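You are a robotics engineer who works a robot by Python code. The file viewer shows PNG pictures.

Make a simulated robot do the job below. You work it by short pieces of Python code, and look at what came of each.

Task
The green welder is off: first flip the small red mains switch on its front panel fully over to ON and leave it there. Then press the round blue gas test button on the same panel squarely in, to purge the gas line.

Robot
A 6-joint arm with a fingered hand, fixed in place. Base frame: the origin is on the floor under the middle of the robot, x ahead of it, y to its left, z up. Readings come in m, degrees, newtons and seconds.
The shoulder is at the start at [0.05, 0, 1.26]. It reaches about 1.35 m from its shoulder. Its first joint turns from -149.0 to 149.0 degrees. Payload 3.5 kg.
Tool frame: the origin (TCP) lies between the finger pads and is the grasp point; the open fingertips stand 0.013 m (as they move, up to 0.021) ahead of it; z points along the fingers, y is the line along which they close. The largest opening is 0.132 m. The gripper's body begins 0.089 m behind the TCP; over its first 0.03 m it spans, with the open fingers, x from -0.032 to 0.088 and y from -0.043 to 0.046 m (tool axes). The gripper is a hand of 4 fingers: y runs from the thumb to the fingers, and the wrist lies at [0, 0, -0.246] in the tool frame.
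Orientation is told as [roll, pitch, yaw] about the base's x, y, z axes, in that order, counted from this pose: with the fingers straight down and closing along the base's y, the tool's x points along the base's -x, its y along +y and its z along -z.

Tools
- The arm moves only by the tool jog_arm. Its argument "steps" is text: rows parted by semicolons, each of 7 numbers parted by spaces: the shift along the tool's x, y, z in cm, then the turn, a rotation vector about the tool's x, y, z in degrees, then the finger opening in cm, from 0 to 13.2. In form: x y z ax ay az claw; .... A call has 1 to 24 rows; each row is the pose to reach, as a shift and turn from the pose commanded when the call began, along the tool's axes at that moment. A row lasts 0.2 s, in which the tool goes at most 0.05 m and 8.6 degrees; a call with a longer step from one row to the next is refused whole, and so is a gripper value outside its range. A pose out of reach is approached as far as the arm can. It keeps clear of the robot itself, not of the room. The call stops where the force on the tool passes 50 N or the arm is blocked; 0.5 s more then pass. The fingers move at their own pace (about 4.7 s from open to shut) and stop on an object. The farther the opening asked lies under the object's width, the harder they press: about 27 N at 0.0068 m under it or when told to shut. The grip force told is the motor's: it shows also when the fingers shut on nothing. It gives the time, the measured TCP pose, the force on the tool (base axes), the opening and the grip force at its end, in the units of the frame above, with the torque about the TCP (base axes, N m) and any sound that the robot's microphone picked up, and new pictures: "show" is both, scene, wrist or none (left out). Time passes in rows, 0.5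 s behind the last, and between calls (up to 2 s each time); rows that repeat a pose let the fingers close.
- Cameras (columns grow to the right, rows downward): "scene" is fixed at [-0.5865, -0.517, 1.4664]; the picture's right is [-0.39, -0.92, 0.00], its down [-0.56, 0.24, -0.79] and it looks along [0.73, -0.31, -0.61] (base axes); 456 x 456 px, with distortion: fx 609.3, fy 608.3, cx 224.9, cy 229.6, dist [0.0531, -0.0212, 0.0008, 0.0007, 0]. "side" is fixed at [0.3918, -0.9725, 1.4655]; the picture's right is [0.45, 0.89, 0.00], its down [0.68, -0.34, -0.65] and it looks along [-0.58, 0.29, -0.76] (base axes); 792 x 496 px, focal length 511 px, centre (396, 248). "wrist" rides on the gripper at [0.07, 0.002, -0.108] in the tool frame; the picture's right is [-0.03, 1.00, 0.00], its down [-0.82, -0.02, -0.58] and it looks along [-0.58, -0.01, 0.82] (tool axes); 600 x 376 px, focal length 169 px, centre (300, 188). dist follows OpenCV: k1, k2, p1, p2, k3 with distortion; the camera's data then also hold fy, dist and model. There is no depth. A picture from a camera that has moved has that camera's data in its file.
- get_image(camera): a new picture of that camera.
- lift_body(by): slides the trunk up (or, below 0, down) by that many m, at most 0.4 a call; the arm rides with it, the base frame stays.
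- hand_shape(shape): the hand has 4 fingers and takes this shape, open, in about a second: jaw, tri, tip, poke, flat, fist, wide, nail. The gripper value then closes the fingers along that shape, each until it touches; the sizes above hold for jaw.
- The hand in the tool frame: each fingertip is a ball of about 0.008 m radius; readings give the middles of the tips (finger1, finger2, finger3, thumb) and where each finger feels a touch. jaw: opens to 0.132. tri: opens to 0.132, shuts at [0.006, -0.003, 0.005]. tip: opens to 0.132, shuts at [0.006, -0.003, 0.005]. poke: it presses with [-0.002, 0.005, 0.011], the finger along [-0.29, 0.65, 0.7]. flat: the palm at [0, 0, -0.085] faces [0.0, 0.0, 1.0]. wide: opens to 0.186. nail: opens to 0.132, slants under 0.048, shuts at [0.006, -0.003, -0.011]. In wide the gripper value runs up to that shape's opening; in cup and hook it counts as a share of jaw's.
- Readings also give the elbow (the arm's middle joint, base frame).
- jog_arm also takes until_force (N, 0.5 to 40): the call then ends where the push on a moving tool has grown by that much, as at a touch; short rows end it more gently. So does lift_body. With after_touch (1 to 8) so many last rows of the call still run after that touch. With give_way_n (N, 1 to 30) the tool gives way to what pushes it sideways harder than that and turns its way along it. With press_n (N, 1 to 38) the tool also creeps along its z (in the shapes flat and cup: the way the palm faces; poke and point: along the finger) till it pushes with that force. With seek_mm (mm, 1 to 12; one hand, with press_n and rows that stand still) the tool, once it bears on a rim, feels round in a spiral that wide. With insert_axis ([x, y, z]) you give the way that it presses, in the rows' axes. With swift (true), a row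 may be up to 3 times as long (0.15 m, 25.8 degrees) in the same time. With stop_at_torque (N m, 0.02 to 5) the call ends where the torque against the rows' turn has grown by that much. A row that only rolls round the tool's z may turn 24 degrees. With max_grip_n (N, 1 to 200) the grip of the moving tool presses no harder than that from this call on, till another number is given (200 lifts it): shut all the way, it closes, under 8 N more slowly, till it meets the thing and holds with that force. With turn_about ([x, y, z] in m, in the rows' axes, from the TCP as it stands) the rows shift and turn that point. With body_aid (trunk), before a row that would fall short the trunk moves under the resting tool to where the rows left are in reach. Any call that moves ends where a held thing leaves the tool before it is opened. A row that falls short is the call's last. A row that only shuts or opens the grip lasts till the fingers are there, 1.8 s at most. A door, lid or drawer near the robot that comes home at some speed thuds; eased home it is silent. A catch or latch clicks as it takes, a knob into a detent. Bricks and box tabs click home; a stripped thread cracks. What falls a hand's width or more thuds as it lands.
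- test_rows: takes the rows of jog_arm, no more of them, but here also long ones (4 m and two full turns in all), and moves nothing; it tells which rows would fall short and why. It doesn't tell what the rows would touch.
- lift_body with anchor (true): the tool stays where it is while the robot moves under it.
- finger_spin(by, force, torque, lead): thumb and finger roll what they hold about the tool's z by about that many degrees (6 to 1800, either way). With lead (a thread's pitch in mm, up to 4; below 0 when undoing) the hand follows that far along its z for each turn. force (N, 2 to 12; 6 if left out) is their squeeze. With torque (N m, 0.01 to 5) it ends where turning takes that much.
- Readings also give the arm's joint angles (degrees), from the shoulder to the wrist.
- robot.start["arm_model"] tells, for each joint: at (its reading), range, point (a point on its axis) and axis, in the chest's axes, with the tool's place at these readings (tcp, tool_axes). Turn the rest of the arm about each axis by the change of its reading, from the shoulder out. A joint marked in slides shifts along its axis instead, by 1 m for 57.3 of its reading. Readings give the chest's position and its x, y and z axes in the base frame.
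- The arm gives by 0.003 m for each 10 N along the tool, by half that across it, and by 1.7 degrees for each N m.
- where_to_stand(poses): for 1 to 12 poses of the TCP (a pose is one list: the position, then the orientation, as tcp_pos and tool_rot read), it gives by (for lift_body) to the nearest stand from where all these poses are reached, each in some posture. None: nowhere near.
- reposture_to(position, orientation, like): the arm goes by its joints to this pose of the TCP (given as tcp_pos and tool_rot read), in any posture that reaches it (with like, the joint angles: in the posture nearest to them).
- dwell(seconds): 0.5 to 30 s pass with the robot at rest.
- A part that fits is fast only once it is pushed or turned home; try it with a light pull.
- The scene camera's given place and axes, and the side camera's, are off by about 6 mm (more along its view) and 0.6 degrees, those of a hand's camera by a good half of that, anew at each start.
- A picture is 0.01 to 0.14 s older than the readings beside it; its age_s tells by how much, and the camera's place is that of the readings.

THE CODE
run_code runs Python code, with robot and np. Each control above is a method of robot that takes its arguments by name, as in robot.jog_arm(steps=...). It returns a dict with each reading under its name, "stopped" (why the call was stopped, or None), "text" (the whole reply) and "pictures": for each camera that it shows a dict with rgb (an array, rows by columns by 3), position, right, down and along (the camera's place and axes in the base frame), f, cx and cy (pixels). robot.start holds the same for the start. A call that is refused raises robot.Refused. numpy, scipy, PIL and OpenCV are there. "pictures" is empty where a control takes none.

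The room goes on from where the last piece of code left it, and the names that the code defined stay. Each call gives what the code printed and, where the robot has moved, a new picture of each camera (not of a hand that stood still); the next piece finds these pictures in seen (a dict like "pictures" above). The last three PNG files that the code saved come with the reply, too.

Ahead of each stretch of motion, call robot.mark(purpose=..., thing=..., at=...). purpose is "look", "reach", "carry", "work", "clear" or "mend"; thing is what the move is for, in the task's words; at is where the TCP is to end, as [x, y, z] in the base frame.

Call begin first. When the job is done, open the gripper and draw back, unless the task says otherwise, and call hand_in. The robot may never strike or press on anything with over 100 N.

Request:
begin()

```text
The code runs in /workdir/runs/start0.
time_s: 0.0
tcp_pos: [-0.2856, -0.4992, 1.014]
tool_rot: [0.0, 0.0, 0.0]
contact_force: [-0.4, 1.3, 0.6]
torque: [-0.02, 0.02, 0.01]
finger_gap: 0.1321
gripper_force: 0.1
shape: jaw
fingertips: [[0.0178, 0.0738, 0.0049], [-0.0181, 0.0742, 0.0054], [-0.0185, -0.0736, 0.0047], [0.0178, -0.0735, 0.0051]]
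joint angles: [123.9, 0.0, 3.5, 3.5, 0.0, -90.0, 146.1]
elbow: [-0.2308, -0.4159, 1.2582]
trunk travel left (down, up): [-0.925, 0.045]
chest position: [-0.0003, -0.0, 1.2587]
chest axes: [[1.0, 0.0, 0.0], [0.0, 1.0, 0.0], [0.0, 0.0, 1.0]]
at 0 s; pictures: scene, wrist, side
```

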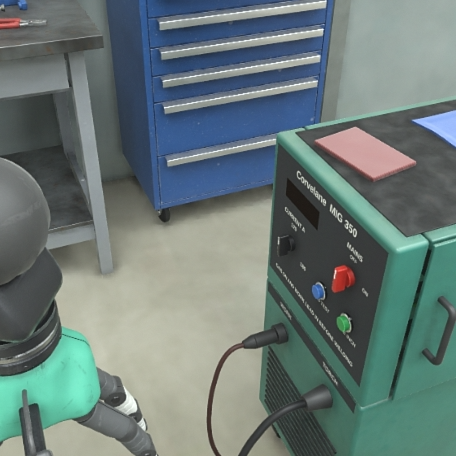

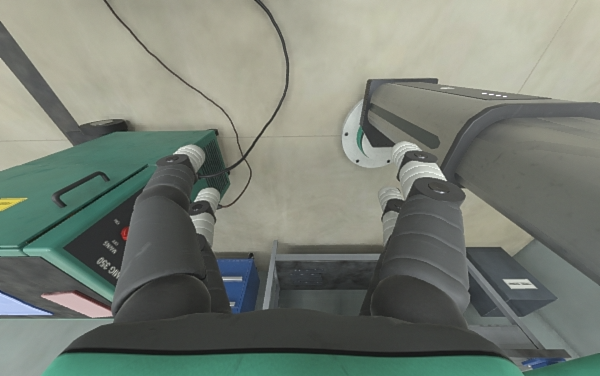

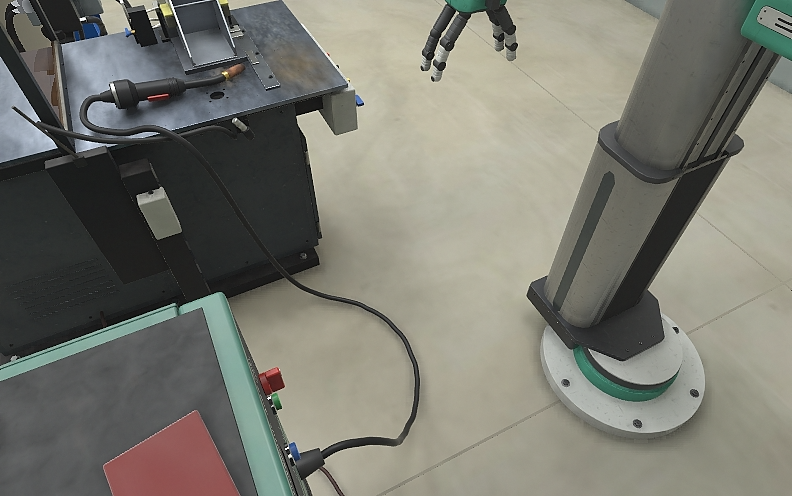

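```python
from PIL import Image
import cv2
print(robot.start.keys())
print(robot.start['arm_model'])
P=robot.start['pictures']
for k,v in P.items():
    print(k,{a:b for a,b in v.items() if a!='rgb'})
def crop(img,box,s,name):
    im=Image.fromarray(img).crop(box); im=im.resize((im.width*s,im.height*s),Image.BICUBIC); im.save(name)
crop(P['scene']['rgb'],(260,200,400,380),6,'a.png')
crop(P['side']['rgb'],(230,340,350,496),6,'b.png')
crop(P['wrist']['rgb'],(60,180,180,300),7,'c.png')
```

```text
dict_keys(['stopped', 'text', 'time_s', 'tcp_pos', 'tool_rot', 'contact_force', 'torque', 'finger_gap', 'gripper_force', 'shape', 'fingertips', 'joint angles', 'elbow', 'trunk travel left (down, up)', 'chest position', 'chest axes', 'pictures', 'arm_model'])
{'at': [123.9, 0.01, 3.48, 3.48, 0.0, -90.0, 146.1], 'range': [[-147.0, 147.0], [0.0, 0.0], [0.0, 18.0], [0.0, 18.0], [-164.0, 164.0], [-115.0, 115.0], [-172.0, 172.0]], 'point': [[0.05, 0.0, -0.11], [0.05, 0.0, 0.0], [-0.1847, -0.3493, 0.0], [-0.2298, -0.4163, 0.0], [-0.2298, -0.4163, 0.0], [-0.2856, -0.4993, 0.0], [-0.2856, -0.4993, -0.065]], 'axis': [[0.0, 0.0, -1.0], [0.0, 0.0, 0.0], [-0.5578, -0.83, 0.0], [-0.5578, -0.83, 0.0], [-0.5578, -0.83, 0.0], [-0.83, 0.5578, 0.0001], [0.0, 0.0001, -1.0]], 'slides': [False, False, True, True, False, False, False], 'tcp': [-0.2856, -0.4993, -0.2463], 'tool_axes': [[-1.0, 0.0, 0.0], [0.0, 1.0, 0.0001], [0.0, 0.0001, -1.0]]}
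scene {'position': array([-0.5865, -0.517 ,  1.4664]), 'right': array([-0.3896, -0.921 ,  0.    ]), 'down': array([-0.5589,  0.2364, -0.7948]), 'along': array([ 0.732 , -0.3097, -0.6068]), 'f': 609.3, 'cx': 224.9, 'cy': 229.6, 'fy': 608.3, 'dist': array([ 0.0531, -0.0212,  0.0008,  0.0007,  0.    ]), 'model': 'radial', 'age_s': 0.041}
wrist {'position': array([-0.3557, -0.4973,  1.1196]), 'right': array([2.510e-02, 9.997e-01, 9.000e-04]), 'down': array([ 0.8158, -0.0209,  0.578 ]), 'along': array([ 0.5779, -0.0138, -0.816 ]), 'f': 169.4, 'cx': 300.0, 'cy': 188.0, 'age_s': 0.03}
side {'position': array([ 0.3918, -0.9725,  1.4655]), 'right': array([0.4492, 0.8934, 0.    ]), 'down': array([ 0.6802, -0.342 , -0.6483]), 'along': array([-0.5792,  0.2912, -0.7614]), 'f': 511.3, 'cx': 396.0, 'cy': 248.0, 'age_s': 0.025}
at 0 s; pictures: a.png, b.png, c.png
```

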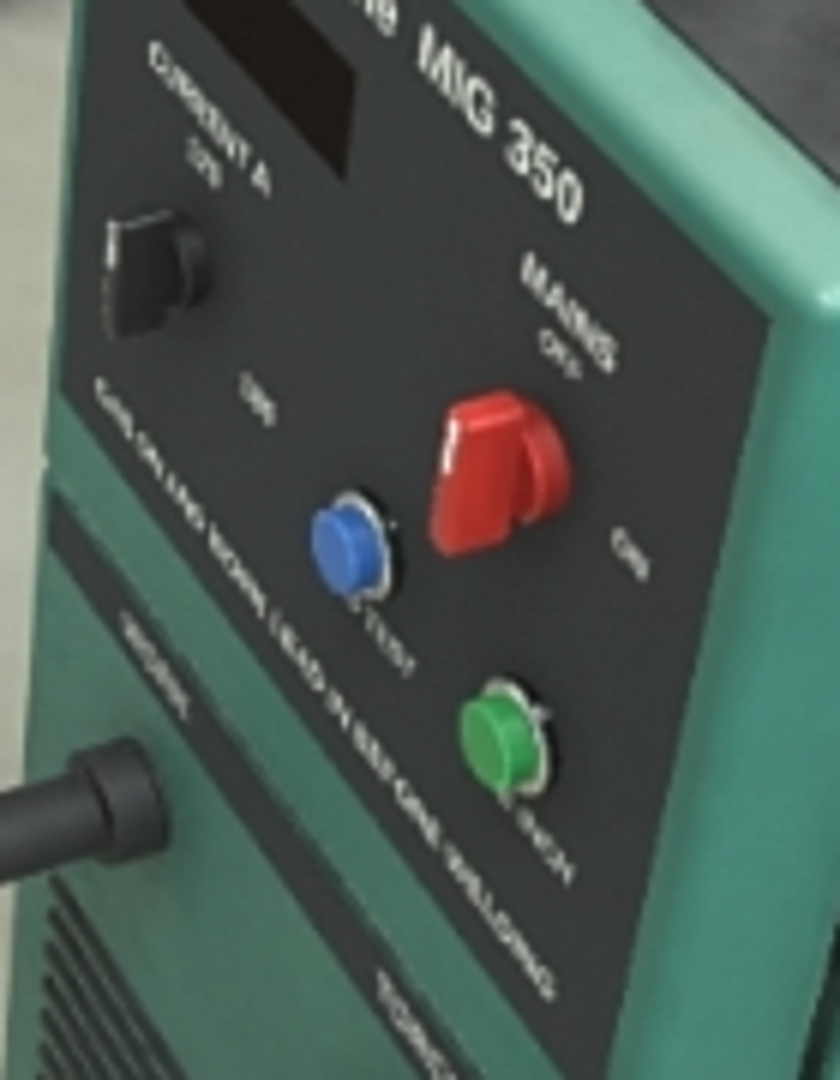

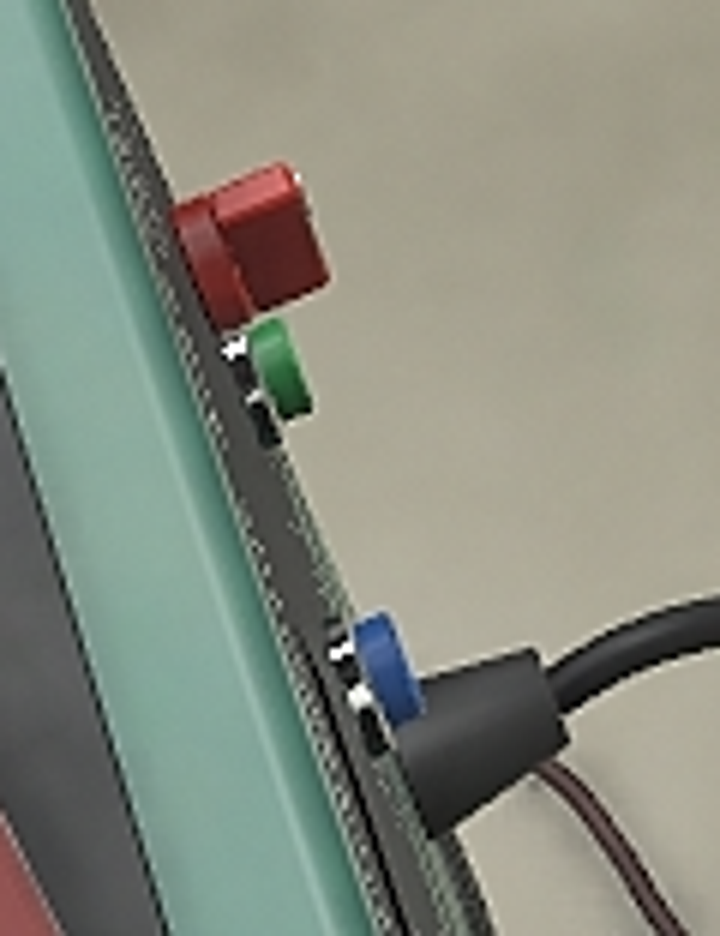

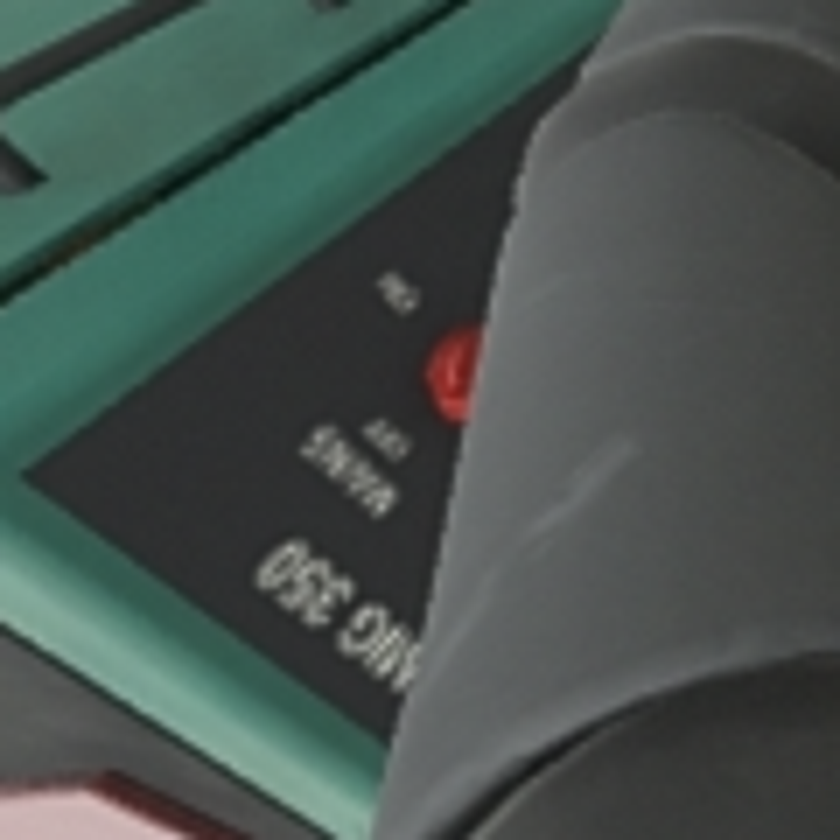

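```python
np.set_printoptions(precision=4,suppress=True)
def ray(c,u,v):
    if 'dist' in c:
        K=np.array([[c['f'],0,c['cx']],[0,c['fy'],c['cy']],[0,0,1]])
        x,y=cv2.undistortPoints(np.array([[[u,v]]],float),K,np.array(c['dist']))[0,0]
    else:
        x,y=(u-c['cx'])/c['f'],(v-c['cy'])/c['f']
    d=x*c['right']+y*c['down']+c['along']
    return np.array(c['position']),d/np.linalg.norm(d)
def proj(c,p):
    q=np.array(p)-c['position']; x,y,z=q@c['right'],q@c['down'],q@c['along']
    if 'dist' in c:
        K=np.array([[c['f'],0,c['cx']],[0,c['fy'],c['cy']],[0,0,1]])
        return cv2.projectPoints(np.array([[x,y,z]]),np.zeros(3),np.zeros(3),K,np.array(c['dist']))[0][0,0]
    return np.array([c['cx']+c['f']*x/z,c['cy']+c['f']*y/z])
def tri(*rs):
    A=np.zeros((3,3));b=np.zeros(3)
    for o,d in rs:
        M=np.eye(3)-np.outer(d,d);A+=M;b+=M@o
    p=np.linalg.solve(A,b)
    return p,[round(float(np.linalg.norm(np.cross(p-o,d))),4) for o,d in rs]
S=lambda x,y: ray(P['scene'],260+x/6-.5,200+y/6-.5)
D=lambda x,y: ray(P['side'],230+x/6-.5,340+y/6-.5)
W=lambda x,y: ray(P['wrist'],60+x/7-.5,180+y/7-.5)
print('blue',tri(S(333,553),D(403,665)))
print('green',tri(S(485,745),D(298,365)))
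print('blade top front',tri(S(455,410),D(292,168)))
print('blade bot front',tri(S(438,550),D(328,275)))
print('mark',tri(S(452,445),D(303,195),W(450,380)))
crop(P['scene']['rgb'],(240,90,456,456),4,'a.png')
crop(P['side']['rgb'],(80,270,350,496),4,'b.png')
```

```text
blue (array([ 0.096 , -0.9845,  0.706 ]), [0.0014, 0.0014])
green (array([ 0.0106, -0.9839,  0.7056]), [0.0004, 0.0004])
blade top front (array([ 0.025 , -0.9681,  0.8254]), [0.0007, 0.0007])
blade bot front (array([ 0.0258, -0.9693,  0.7732]), [0.0003, 0.0003])
mark (array([ 0.0154, -0.9736,  0.813 ]), [0.0106, 0.0099, 0.0194])
at 0 s; pictures: a.png, b.png
```

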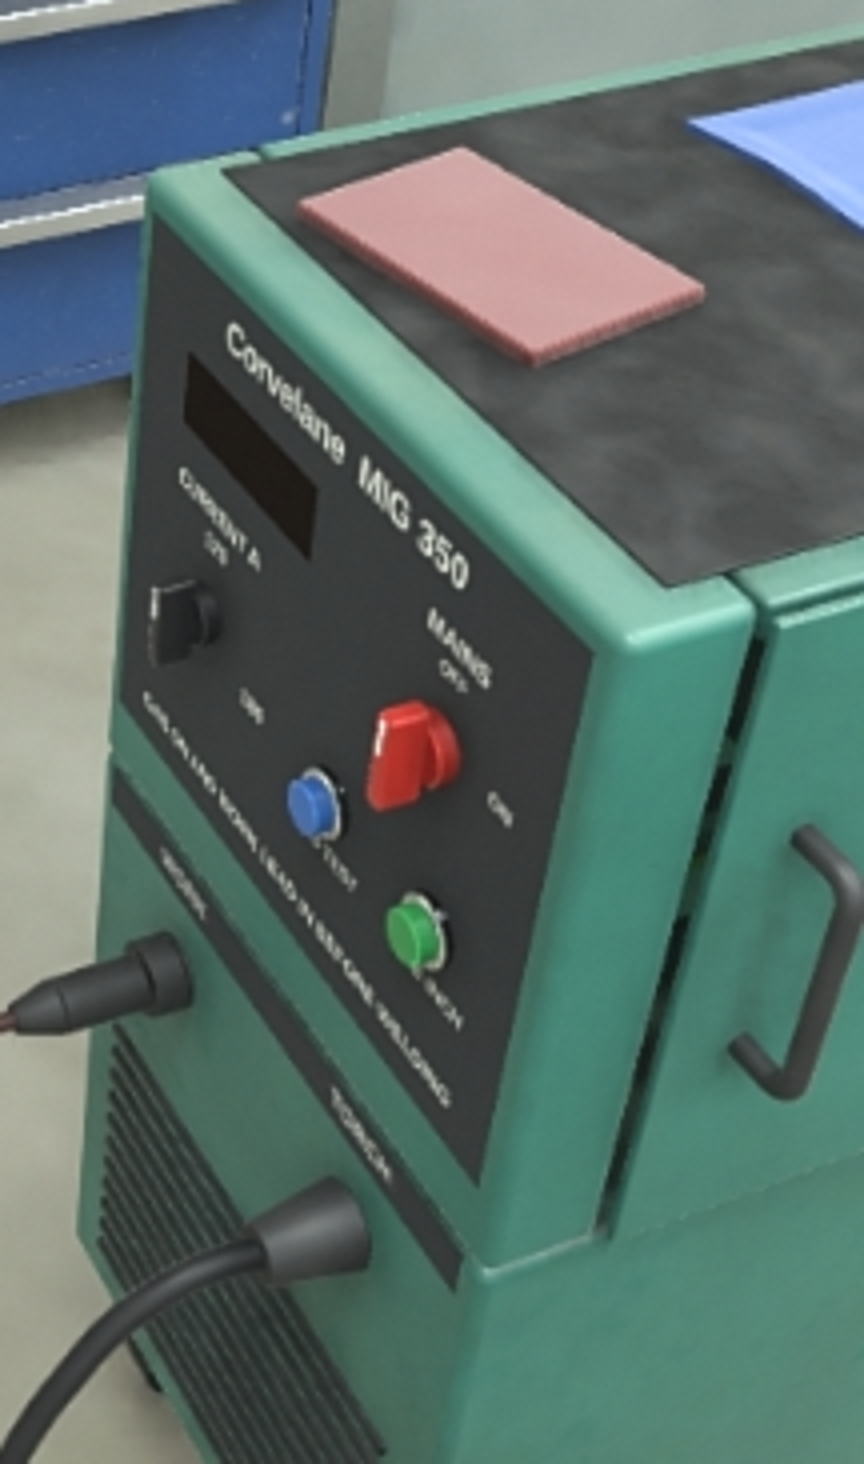

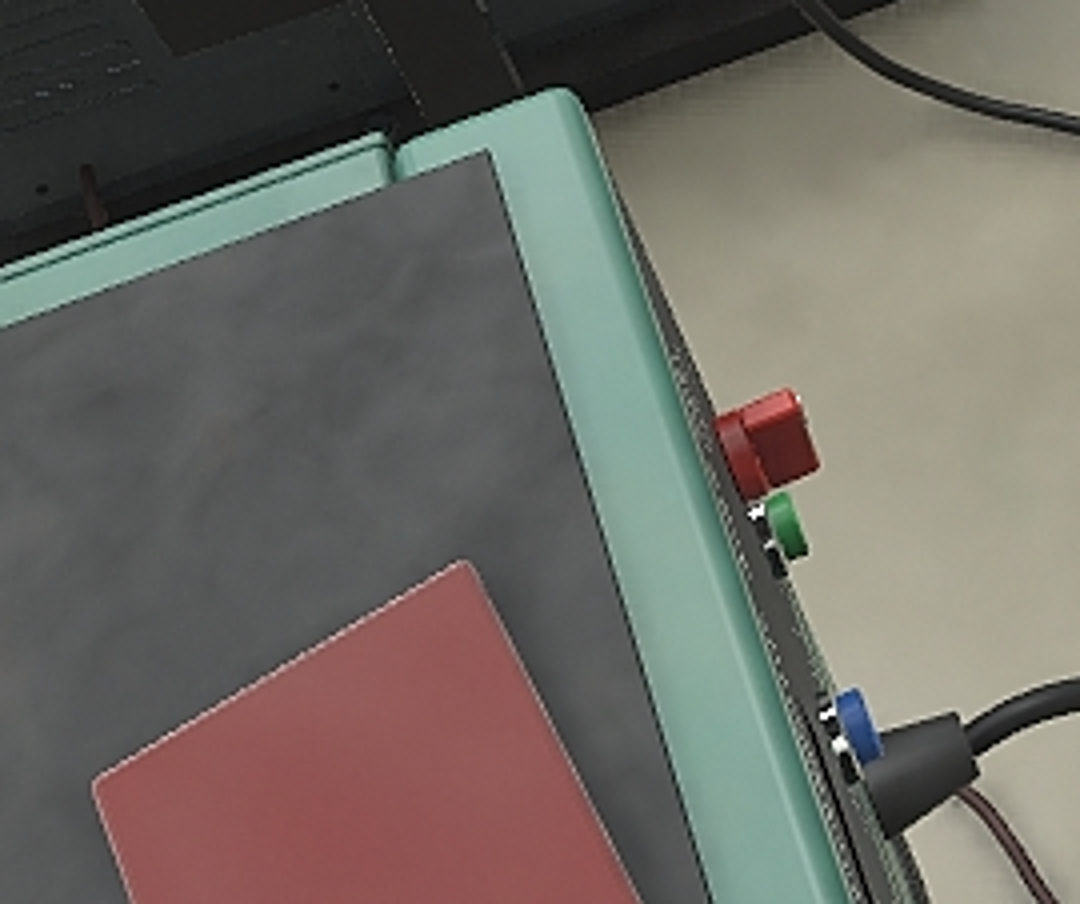

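```python
S4=lambda x,y: ray(P['scene'],240+x/4-.5,90+y/4-.5)
D4=lambda x,y: ray(P['side'],80+x/4-.5,270+y/4-.5)
def onpl(r,ax,val):
    o,d=r; return o+d*(val-o[ax])/d[ax]
m,_e=tri(S4(667,588),D4(489,151)); print('mat corner',m,_e)
print('pad1',tri(S4(535,352),D4(464,561)))
print('pad2',tri(S4(704,287),D4(93,783)))
z=m[2]
print('mat far',onpl(S4(222,169),2,z), 'mat side',onpl(S4(864,535),2,z), onpl(S4(667,588),2,z))
print('side: mat edge',onpl(D4(489,151),2,z),onpl(D4(710,900),2,z),onpl(D4(0,328),2,z))
for n,(x,y) in dict(tl=(154,212),tr=(594,655),br=(478,1185),bl=(121,708),off=(453,676),on=(499,810),torch=(340,1222)).items():
    print(n,onpl(S4(x,y),1,-1.005))
print('panel tr',tri(S4(594,655),W(22,473)))
print('on',tri(S4(499,810),W(398,293)),'off',tri(S4(453,676),W(388,438)))
print('base of knob in side', onpl(D(175,208),0,0.025), onpl(D(212,198),0,0.025))
from scipy.spatial.transform import Rotation as Rot
R0=np.diag([-1.,1,-1])
def rot2R(r): return Rot.from_euler('xyz',r,degrees=True).as_matrix()@R0
def R2rot(R): return Rot.from_matrix(R@R0.T).as_euler('xyz',degrees=True)
def Rfrom(x,z):
    x=np.array(x,float);z=np.array(z,float);z/=np.linalg.norm(z);x=x-z*(x@z);x/=np.linalg.norm(x);return np.c_[x,np.cross(z,x),z]
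for xx in ([0,0,1],[-1,0,0],[0,0,-1],[1,0,0]):
    R=Rfrom(xx,[0,-1,0]); r=R2rot(R)
    print(xx,r,robot.where_to_stand(poses=[[0.025,-0.98,0.8,*map(float,r)]])['text'])
```

```text
mat corner [-0.0456 -1.0302  0.9207] [0.0005, 0.0005]
pad1 (array([ 0.0932, -1.0653,  0.9318]), [0.0005, 0.0005])
pad2 (array([ 0.1096, -1.161 ,  0.931 ]), [0.0004, 0.0004])
mat far [ 0.2984 -1.0333  0.9207] mat side [-0.0471 -1.117   0.9207] [-0.0456 -1.0308  0.9207]
side: mat edge [-0.0452 -1.0297  0.9207] [ 0.2024 -1.0316  0.9207] [-0.0474 -1.1745  0.9207]
tl [ 0.3097 -1.005   0.8984]
tr [-0.0444 -1.005   0.8966]
br [-0.0405 -1.005   0.5901]
bl [ 0.3132 -1.005   0.5862]
off [ 0.0335 -1.005   0.8262]
on [-0.0091 -1.005   0.7886]
torch [ 0.0523 -1.005   0.4525]
panel tr (array([-0.0613, -0.9949,  0.9067]), [0.0054, 0.0054])
on (array([-0.0328, -0.9895,  0.8081]), [0.0056, 0.0056]) off (array([ 0.0114, -0.9929,  0.8405]), [0.0061, 0.0061])
base of knob in side [ 0.025  -0.9954  0.8302] [ 0.025  -0.9873  0.8279]
solution.py:74: UserWarning: Gimbal lock detected. Setting third angle to zero since it is not possible to uniquely determine all angles.
[0, 0, 1] [-90.  90.   0.] by: None
[-1, 0, 0] [-90.   0.   0.] by: None
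[0, 0, -1] [-90. -90.   0.] by: None
[1, 0, 0] [ 90.   0. 180.] by: None
at 0 s; pictures: scene, wrist, side
```

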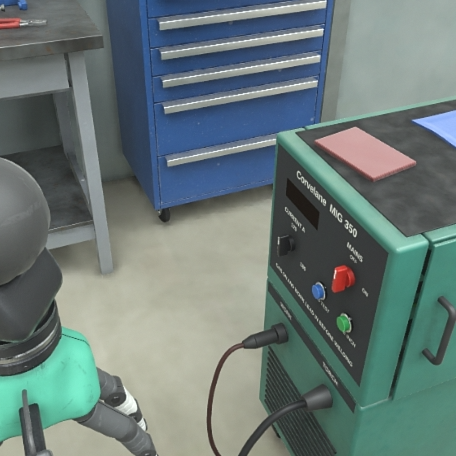

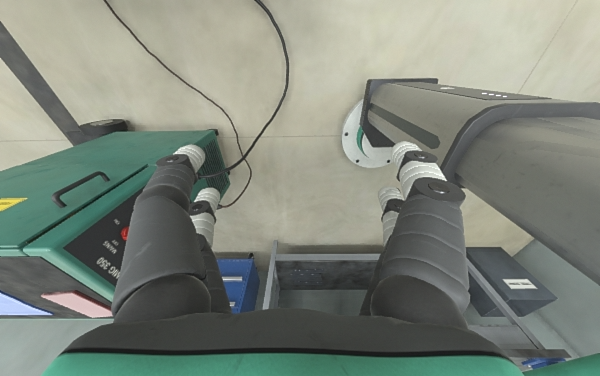

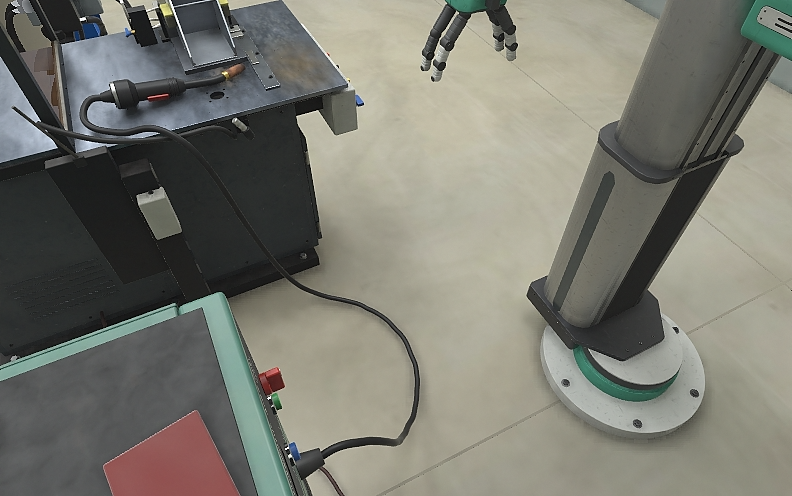

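```python
import warnings; warnings.filterwarnings('ignore')
for z in (1.26,1.0,0.9,0.85,0.8,0.706):
  out=[]
  for xx,zz in (([0,0,1],[0,-1,0]),([-1,0,0],[0,-1,0]),([1,0,0],[0,-1,0]),([0,0,1],[0,-1,-0.15]),([1,0,0],[0,-1,-0.15]),([0,0,1],[0,-1,-0.5])):
    R=Rfrom(xx,zz); r=R2rot(R)
    out.append(robot.where_to_stand(poses=[[0.025,-0.98,z,*map(float,r)]])['text'])
  print(z,out)
def row(p0,Ra,p,R,g):
    d=Ra.T@(np.array(p)-p0)*100; rv=Rot.from_matrix(Ra.T@R).as_rotvec(degrees=True)
    return ' '.join('%.3f'%v for v in (*d,*rv,g))
p0=np.array(robot.start['tcp_pos']);Ra=rot2R(robot.start['tool_rot'])
for z in (1.26,0.8):
  for xx in ([0,0,1],[-1,0,0]):
    print(z,xx,robot.test_rows(steps=row(p0,Ra,[0.025,-0.88,z],Rfrom(xx,[0,-1,0]),5))['text'])
```

```text
1.26 ['by: 0.0', 'by: 0.0', 'by: 0.0', 'by: None', 'by: None', 'by: None']
1.0 ['by: None', 'by: None', 'by: None', 'by: None', 'by: None', 'by: None']
0.9 ['by: None', 'by: None', 'by: None', 'by: None', 'by: None', 'by: None']
0.85 ['by: None', 'by: None', 'by: None', 'by: None', 'by: None', 'by: -0.3']
0.8 ['by: None', 'by: None', 'by: None', 'by: None', 'by: None', 'by: None']
0.706 ['by: None', 'by: None', 'by: None', 'by: None', 'by: None', 'by: None']
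1.26 [0, 0, 1] would fall short: row 1 (row 1: the arm can't take that pose from this posture; short by 0.548 m and 119.0 degrees; another posture of the arm reaches the last pose; with body_aid the robot looks for a place from which the rows are in reach)
fingertips at the last pose, as now bent (base frame): [[-0.049, -0.885, 1.277], [-0.049, -0.885, 1.241], [0.099, -0.885, 1.241], [0.099, -0.885, 1.277]]
1.26 [-1, 0, 0] would fall short: row 1 (row 1: the arm can't take that pose from this posture; short by 0.547 m and 90.0 degrees; another posture of the arm reaches the last pose; with body_aid the robot looks for a place from which the rows are in reach)
fingertips at the last pose, as now bent (base frame): [[0.007, -0.885, 1.185], [0.043, -0.885, 1.185], [0.043, -0.885, 1.333], [0.007, -0.885, 1.333]]
0.8 [0, 0, 1] would fall short: row 1 (row 1: the arm can't take that pose from this posture; short by 0.533 m and 119.0 degrees; no clear posture reaches the last pose from here; with body_aid the robot looks for a place from which the rows are in reach)
fingertips at the last pose, as now bent (base frame): [[-0.049, -0.885, 0.817], [-0.049, -0.885, 0.781], [0.099, -0.885, 0.781], [0.099, -0.885, 0.817]]
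0.8 [-1, 0, 0] would fall short: row 1 (row 1: the arm can't take that pose from this posture; short by 0.533 m and 90.0 degrees; no clear posture reaches the last pose from here; with body_aid the robot looks for a place from which the rows are in reach)
fingertips at the last pose, as now bent (base frame): [[0.007, -0.885, 0.725], [0.043, -0.885, 0.725], [0.043, -0.885, 0.873], [0.007, -0.885, 0.873]]
at 0 s; pictures: scene, wrist, side
```

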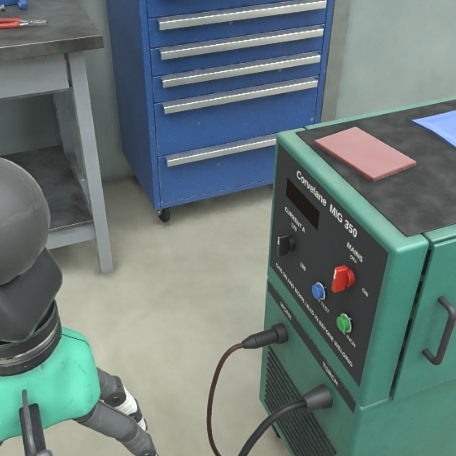

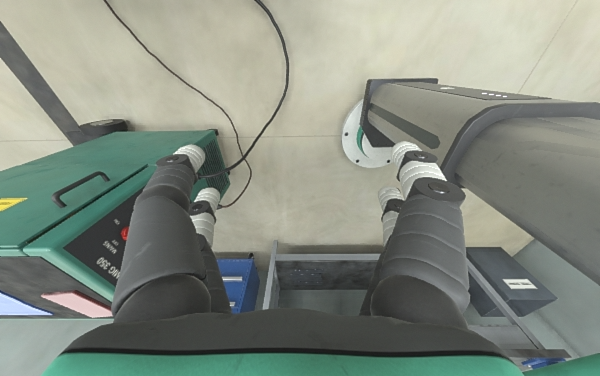

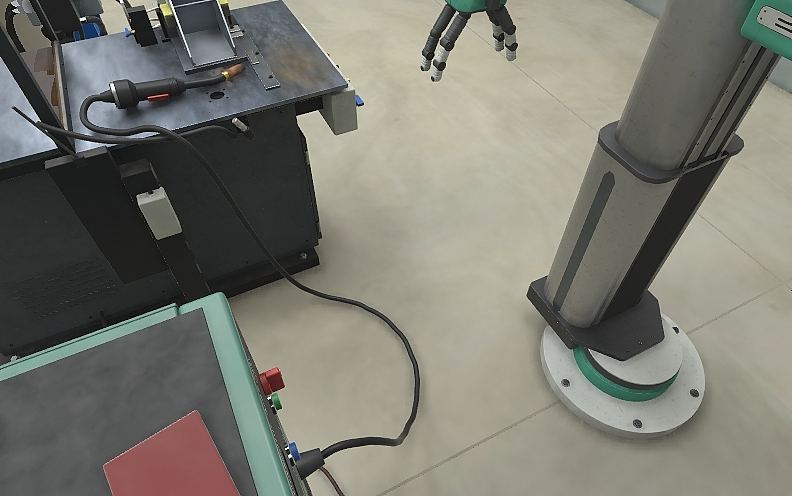

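```python
AM=robot.start['arm_model']
def fk(q,h):
    T=np.eye(4)
    for i in range(7):
        ax=np.array(AM['axis'][i],float)
        if np.linalg.norm(ax)<.5: continue
        ax/=np.linalg.norm(ax); dq=q[i]-AM['at'][i]; M=np.eye(4)
        if AM['slides'][i]: M[:3,3]=ax*dq/57.3
        else:
            R=Rot.from_rotvec(ax*dq,degrees=True).as_matrix(); pt=np.array(AM['point'][i]); M[:3,:3]=R; M[:3,3]=pt-R@pt
        T=T@M
    p=T[:3,:3]@np.array(AM['tcp'])+T[:3,3]+[0,0,h]
    return p,T[:3,:3]@R0
q0=np.array(robot.start['joint angles']);h0=1.2603
print(fk(q0,h0))
for dz in (1,3,5,10,20):
    print(dz,robot.test_rows(steps=f'0 0 {dz} 0 0 0 13.2')['text'].split('\n')[0])
for q7 in (0,90,146,170,-90):
    print(q7,fk([92,0,3.48,3.48,0,0,q7],h0))
q1=np.array([92,0,3.48,3.48,0,0,90])
rows=[row(p0,Ra,*fk(q0+(q1-q0)*t,h0),5) for t in np.linspace(0,1,21)[1:]]
print(robot.test_rows(steps=';'.join(rows))['text'])
rows=[row(p0,Ra,*fk(q0+(q1-q0)*t,h0-0.46*t),5) for t in np.linspace(0,1,21)[1:]]
print(robot.test_rows(steps=';'.join(rows))['text'])
```

```text
(array([-0.286 , -0.4999,  1.014 ]), array([[-1.,  0.,  0.],
       [ 0.,  1.,  0.],
       [ 0.,  0., -1.]]))
1 would fall short: row 1 (row 1: the arm can't take that pose from this posture; short by 0.01 m and 0.0 degrees; no clear posture reaches the last pose from here; with body_aid the robot looks for a place from which the rows are in reach)
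3 would fall short: row 1 (row 1: the arm can't take that pose from this posture; short by 0.03 m and 0.0 degrees; no clear posture reaches the last pose from here; with body_aid the robot looks for a place from which the rows are in reach)
5 would fall short: row 1 (row 1: the arm can't take that pose from this posture; short by 0.05 m and 0.0 degrees; the last pose is in reach with the trunk moved by -0.05 m; with body_aid the robot looks for a place from which the rows are in reach)
10 would fall short: row 1 (row 1: the arm can't take that pose from this posture; short by 0.1 m and 0.0 degrees; the last pose is in reach with the trunk moved by -0.1 m; with body_aid the robot looks for a place from which the rows are in reach)
20 would fall short: row 1 (row 1: the arm can't take that pose from this posture; short by 0.2 m and 0.0 degrees; the last pose is in reach with the trunk moved by -0.2 m; with body_aid the robot looks for a place from which the rows are in reach)
0 (array([ 0.0203, -0.8474,  1.2603]), array([[ 0.9994,  0.0001, -0.0349],
       [-0.0349, -0.0002, -0.9994],
       [-0.0002,  1.    , -0.0002]]))
90 (array([ 0.0204, -0.8474,  1.2603]), array([[ 0.0001, -0.9994, -0.0348],
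       [-0.0001,  0.0348, -0.9994],
       [ 1.    ,  0.0002, -0.0001]]))
146 (array([ 0.0204, -0.8474,  1.2603]), array([[-0.8284, -0.559 , -0.0349],
       [ 0.0289,  0.0195, -0.9994],
       [ 0.5593, -0.829 , -0.    ]]))
170 (array([ 0.0203, -0.8474,  1.2603]), array([[-0.9842, -0.1737, -0.0349],
       [ 0.0344,  0.006 , -0.9994],
       [ 0.1738, -0.9848,  0.    ]]))
-90 (array([ 0.0203, -0.8474,  1.2603]), array([[-0.0001,  0.9994, -0.035 ],
       [ 0.0001, -0.035 , -0.9994],
       [-1.    , -0.0002, -0.0001]]))
every row is in reach
fingertips at the last pose, as now bent (base frame): [[-0.054, -0.85, 1.278], [-0.054, -0.85, 1.242], [0.094, -0.855, 1.242], [0.094, -0.855, 1.278]]
would fall short: row 1, 2, 3, 4, 5, 6, 7, 8, 9, 10, 11, 12, 13, 14, 15, 16, 17, 18, 19, 20 (row 1: the arm can't take that pose from this posture; short by 0.033 m and 6.0 degrees; no clear posture reaches the last pose from here; with body_aid the robot looks for a place from which the rows are in reach)
fingertips at the last pose, as now bent (base frame): [[-0.054, -0.85, 0.818], [-0.054, -0.85, 0.782], [0.094, -0.855, 0.782], [0.094, -0.855, 0.818]]
at 0 s; pictures: scene, wrist, side
```

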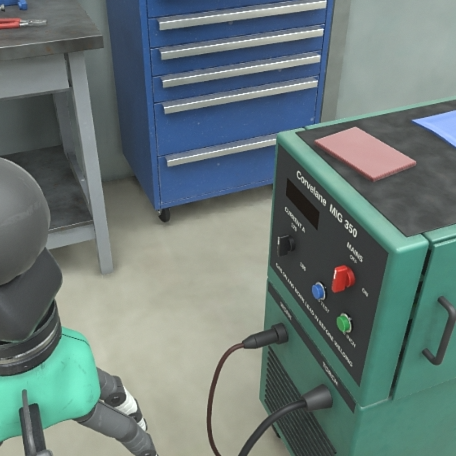

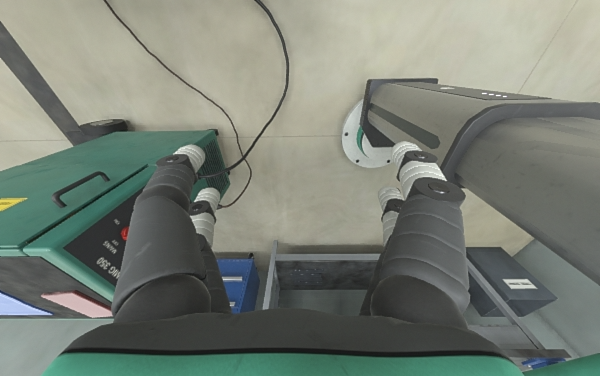

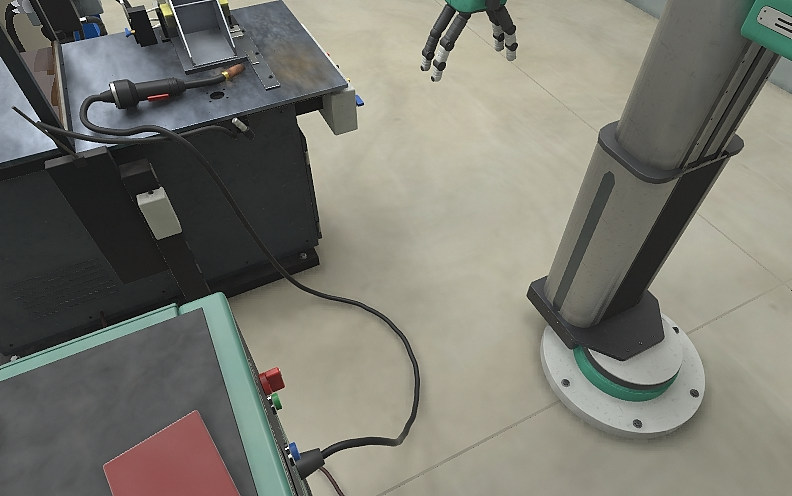

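```python
def q_for(x,y,roll,q5=0):
    a=np.degrees(np.arctan2(-y,x-0.05)); r=np.hypot(x-0.05,y)
    s=3.48+(r-0.8479)*57.3/2
    return np.array([a,0,s,s,q5,0,roll-q5])
for q5 in (0,20,45):
    qa=q_for(0.0275,-0.88,90,q5); qb=q_for(0.025,-0.972,90,q5); qc=q_for(0.025,-0.972,185,q5)
    print(qa,fk(qa,h0)[0])
    qs=[q0+(qa-q0)*t for t in np.linspace(0,1,16)[1:]]+[qb]+[qb+(qc-qb)*t for t in np.linspace(0,1,8)[1:]]
    print(q5,robot.test_rows(steps=';'.join(row(p0,Ra,*fk(q,h0),5) for q in qs))['text'])
```

```text
[91.4646  0.      4.4079  4.4079  0.      0.     90.    ] [ 0.0274 -0.88    1.2603]
0 every row is in reach
fingertips at the last pose, as now bent (base frame): [[0.013, -0.977, 1.184], [0.049, -0.978, 1.188], [0.036, -0.977, 1.335], [0.0, -0.977, 1.332]]
[91.4646  0.      4.4079  4.4079 20.      0.     70.    ] [ 0.0275 -0.88    1.2603]
20 every row is in reach
fingertips at the last pose, as now bent (base frame): [[0.013, -0.977, 1.184], [0.049, -0.978, 1.188], [0.036, -0.977, 1.335], [0.0, -0.977, 1.332]]
[91.4646  0.      4.4079  4.4079 45.      0.     45.    ] [ 0.0275 -0.88    1.2603]
45 every row is in reach
fingertips at the last pose, as now bent (base frame): [[0.013, -0.977, 1.184], [0.049, -0.978, 1.188], [0.036, -0.977, 1.335], [0.0, -0.977, 1.332]]
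at 0 s; pictures: scene, wrist, side
```

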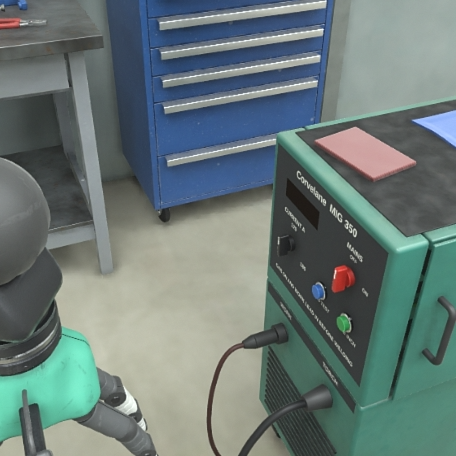

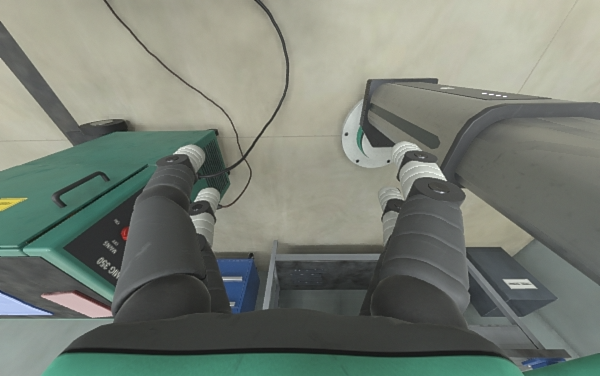

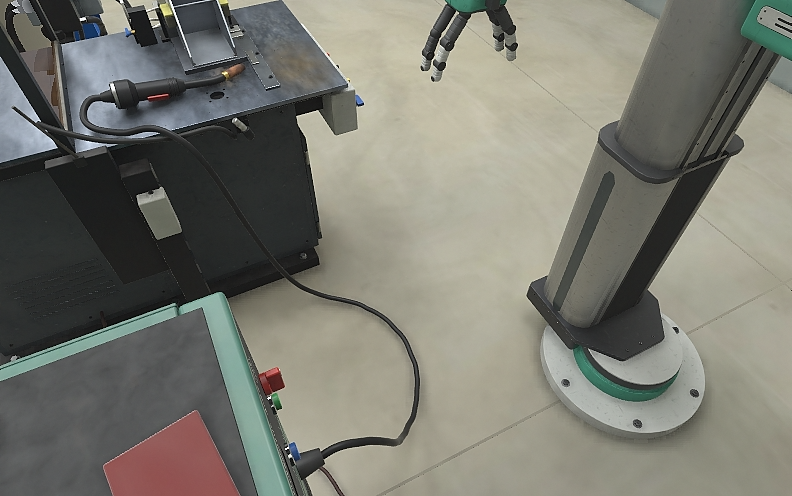

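```python
robot.mark(purpose='reach',thing='red mains switch',at=[0.0275,-0.88,0.80])
qa=q_for(0.0275,-0.88,90,20)
ts=(1-np.cos(np.linspace(0,np.pi,25)[1:]))/2
rows=[row(p0,Ra,*fk(q0+(qa-q0)*t,h0),5) for t in ts]
r=robot.jog_arm(steps=';'.join(rows)); print(r['text'])
if r['stopped'] is None and abs(r['tcp_pos'][1]+0.88)<0.01 and abs(r['tcp_pos'][2]-1.26)<0.01:
    r=robot.lift_body(by=-0.36); print(r['text'])
    im1=robot.get_image(camera='wrist')['pictures']['wrist']; r1=r
    sc1=robot.get_image(camera='scene')['pictures']['scene']; sd1=robot.get_image(camera='side')['pictures']['side']
    r=robot.lift_body(by=0.803-r['tcp_pos'][2]); print(r['text'])
    Image.fromarray(im1['rgb']).save('a.png')
```

```text
time_s: 5.1
tcp_pos: [0.027, -0.879, 1.2597]
tool_rot: [57.8, 90.0, 146.3]
contact_force: [1.6, 0.0, 0.8]
torque: [0.02, -0.02, 0.01]
finger_gap: 0.051
gripper_force: 0.1
shape: jaw
fingertips: [[0.0188, 0.0325, 0.0049], [-0.0182, 0.0329, 0.0046], [-0.0173, -0.0334, 0.0049], [0.0178, -0.0324, 0.0049]]
joint angles: [91.5, 0.0, 4.4, 4.4, 18.8, -0.1, 71.1]
elbow: [0.0371, -0.5323, 1.2588]
joints allow a turn about the tool's z of: [240.0, -360.0]
trunk travel left (down, up): [-0.925, 0.045]
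chest position: [-0.0003, -0.0, 1.2587]
chest axes: [[1.0, 0.0, 0.0], [0.0, 1.0, 0.0], [0.0, 0.0, 1.0]]
time_s: 9.5
tcp_pos: [0.0274, -0.8812, 0.9005]
tool_rot: [144.3, 89.9, -127.3]
contact_force: [-0.2, 0.1, -0.5]
torque: [-0.02, -0.02, 0.0]
finger_gap: 0.051
gripper_force: 0.0
shape: jaw
fingertips: [[0.0188, 0.0325, 0.0049], [-0.0182, 0.0329, 0.0046], [-0.0173, -0.0334, 0.0049], [0.0178, -0.0324, 0.0049]]
joint angles: [91.5, 0.0, 4.4, 4.4, 4.1, 0.1, 85.8]
elbow: [0.0354, -0.5319, 0.8974]
trunk travel left (down, up): [-0.565, 0.405]
chest position: [0.0004, 0.0005, 0.8979]
chest axes: [[1.0, 0.0, 0.0], [0.0, 1.0, 0.0], [0.0, 0.0, 1.0]]
time_s: 11.2
tcp_pos: [0.0282, -0.8809, 0.8031]
tool_rot: [153.5, 89.8, -117.8]
contact_force: [-0.4, -0.3, -0.5]
torque: [-0.01, 0.01, 0.0]
finger_gap: 0.051
gripper_force: 0.2
shape: jaw
fingertips: [[0.0188, 0.0325, 0.0049], [-0.0182, 0.0329, 0.0046], [-0.0173, -0.0334, 0.0049], [0.0178, -0.0324, 0.0049]]
joint angles: [91.5, 0.0, 4.4, 4.4, 2.4, 0.1, 87.5]
elbow: [0.0358, -0.5335, 0.8036]
trunk travel left (down, up): [-0.467, 0.503]
chest position: [0.0007, 0.0002, 0.8015]
chest axes: [[1.0, 0.0, 0.0], [0.0, 1.0, 0.0], [0.0, 0.0, 1.0]]
at 11 s; pictures: scene, wrist, side, a.png
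```

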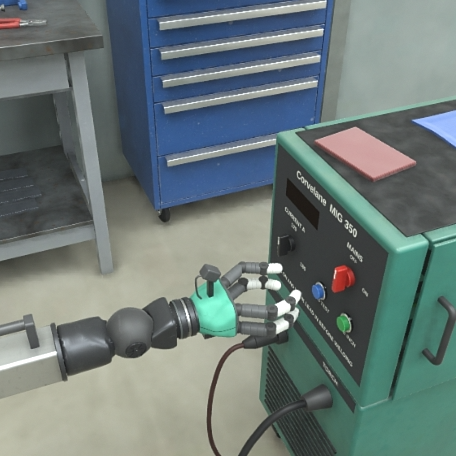

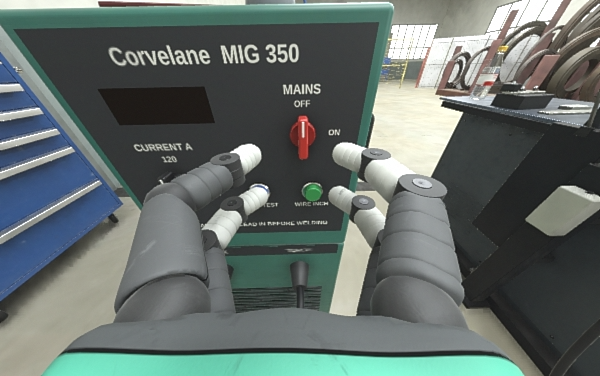

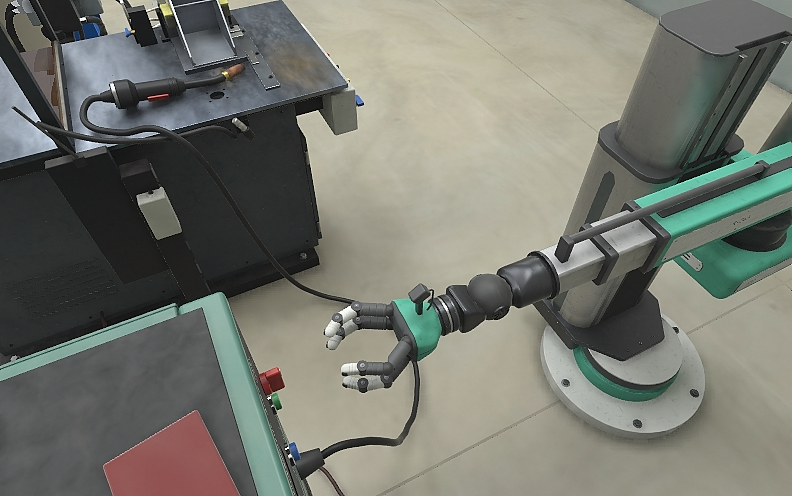

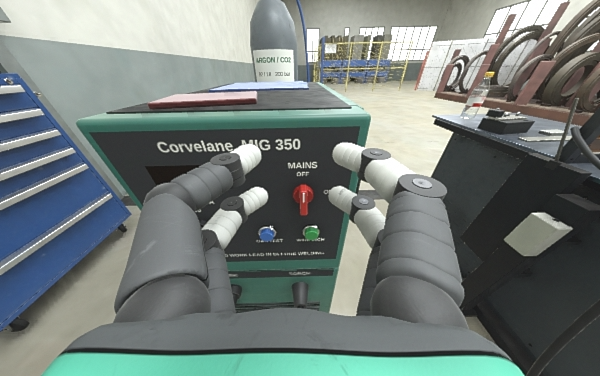

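```python
from PIL import ImageDraw
im2=seen['wrist']; sc2=seen['scene']; sd2=seen['side']; r2=r
def tips(r): return np.array(r['tcp_pos'])+np.array(r['fingertips'])@rot2R(r['tool_rot']).T
def over(c,box,s,name,pts=(),rad=0.008):
    im=Image.fromarray(c['rgb']).crop(box); im=im.resize((im.width*s,im.height*s),Image.BICUBIC); d=ImageDraw.Draw(im)
    for p in pts:
        u,v=proj(c,p); x=(u+.5-box[0])*s; y=(v+.5-box[1])*s; rr=rad*c['f']/((p-c['position'])@c['along'])*s
        d.ellipse([x-rr,y-rr,x+rr,y+rr],outline=(255,0,255)); print(name,round(x),round(y))
    im.save(name)
T=tips(r2); print(T)
over(sc2,(250,250,370,350),9,'a.png',T)
over(sd2,(250,300,380,410),8,'b.png',T)
over(im2,(230,90,370,220),7,'c.png',list(T)+[np.array([0.025,-0.9681,0.8254]),np.array([0.0258,-0.9693,0.7732]),np.array([0.0106,-0.9839,0.7056])])
```

```text
[[-0.0044 -0.885   0.822 ]
 [-0.0048 -0.8848  0.785 ]
 [ 0.0615 -0.8866  0.7858]
 [ 0.0605 -0.8865  0.8209]]
a.png 440 409
a.png 425 567
a.png 261 321
a.png 273 180
b.png 624 235
b.png 644 336
b.png 773 628
b.png 756 531
c.png 801 436
c.png 767 726
c.png 216 732
c.png 171 462
c.png 492 212
c.png 495 508
c.png 568 746
at 11 s; pictures: a.png, b.png, c.png
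```

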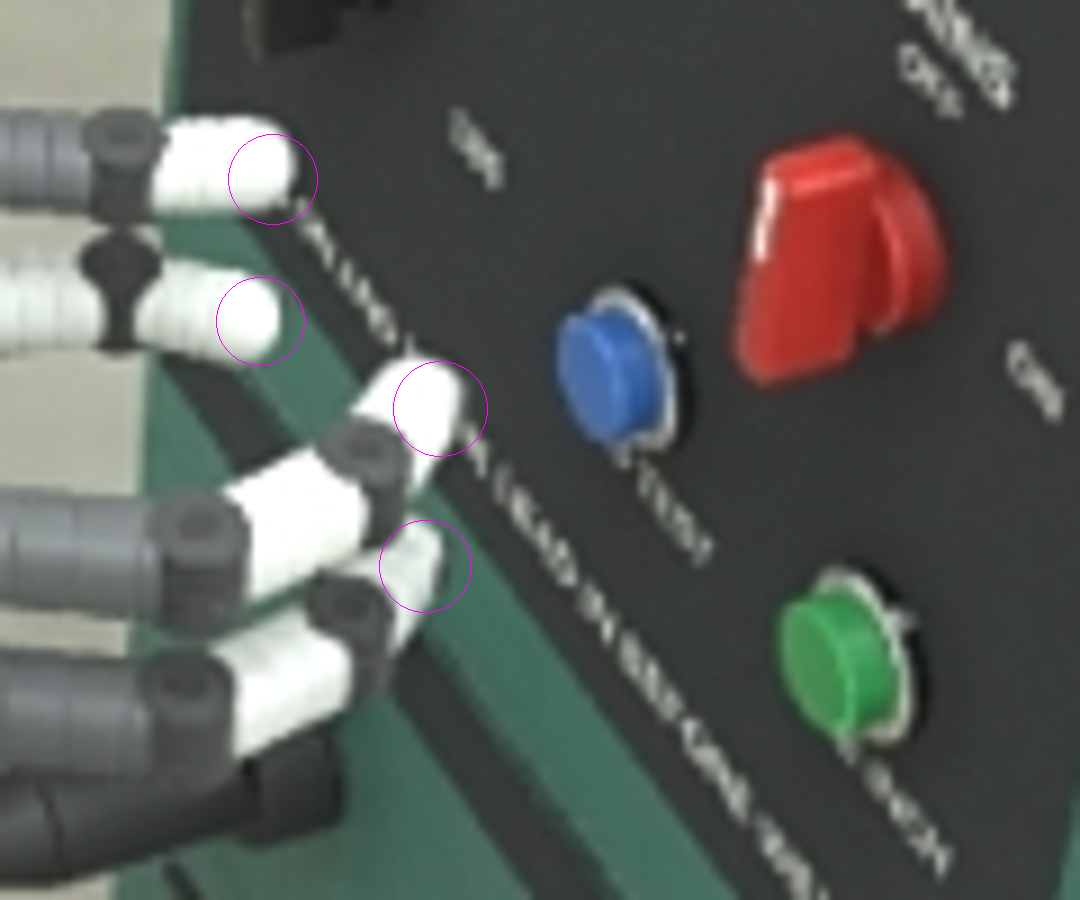

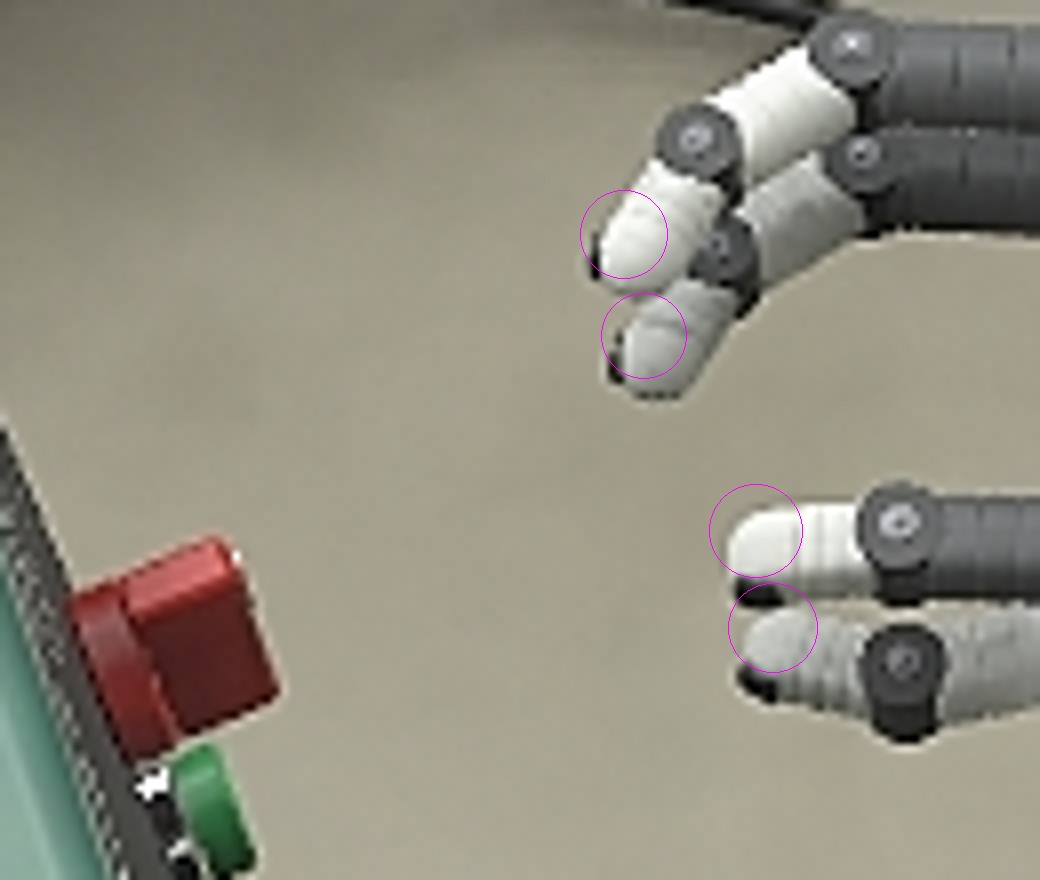

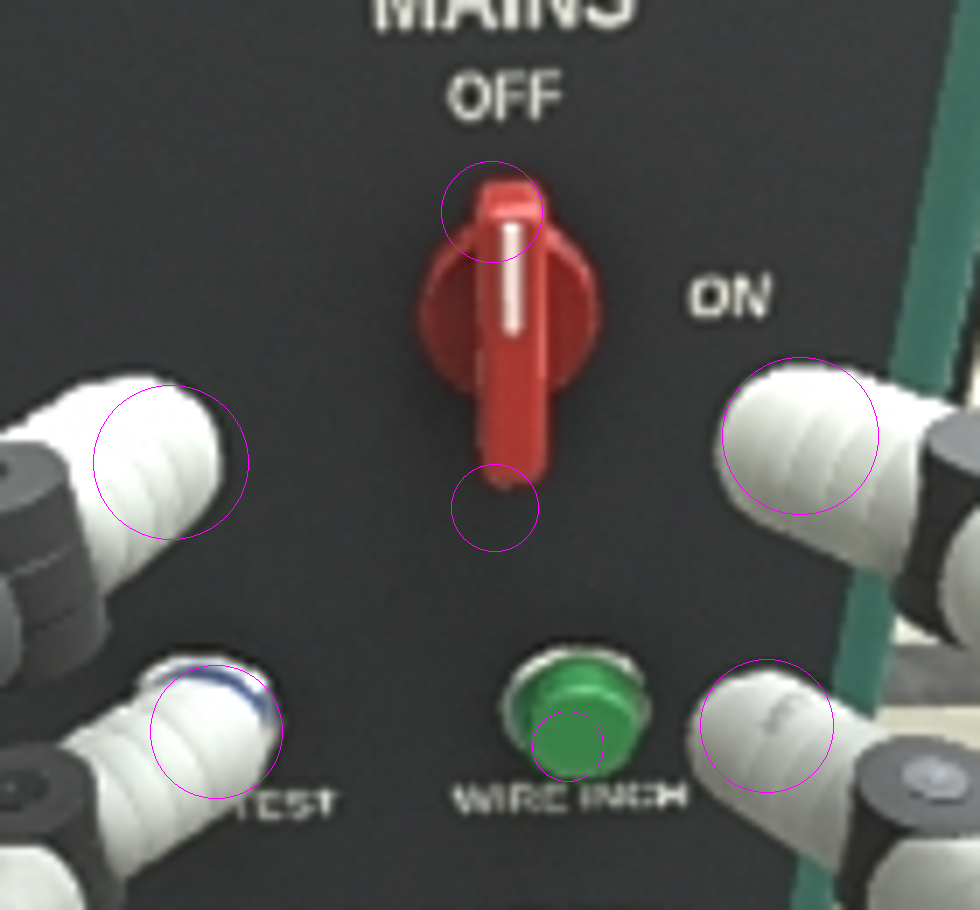

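```python
over(im1,(230,130,370,260),7,'a.png')
over(sd2,(250,360,320,470),10,'b.png')
over(sc1,(250,200,370,300),9,'c.png',tips(r1))
```

```text
c.png 488 415
c.png 470 594
c.png 295 355
c.png 309 194
at 11 s; pictures: a.png, b.png, c.png
```

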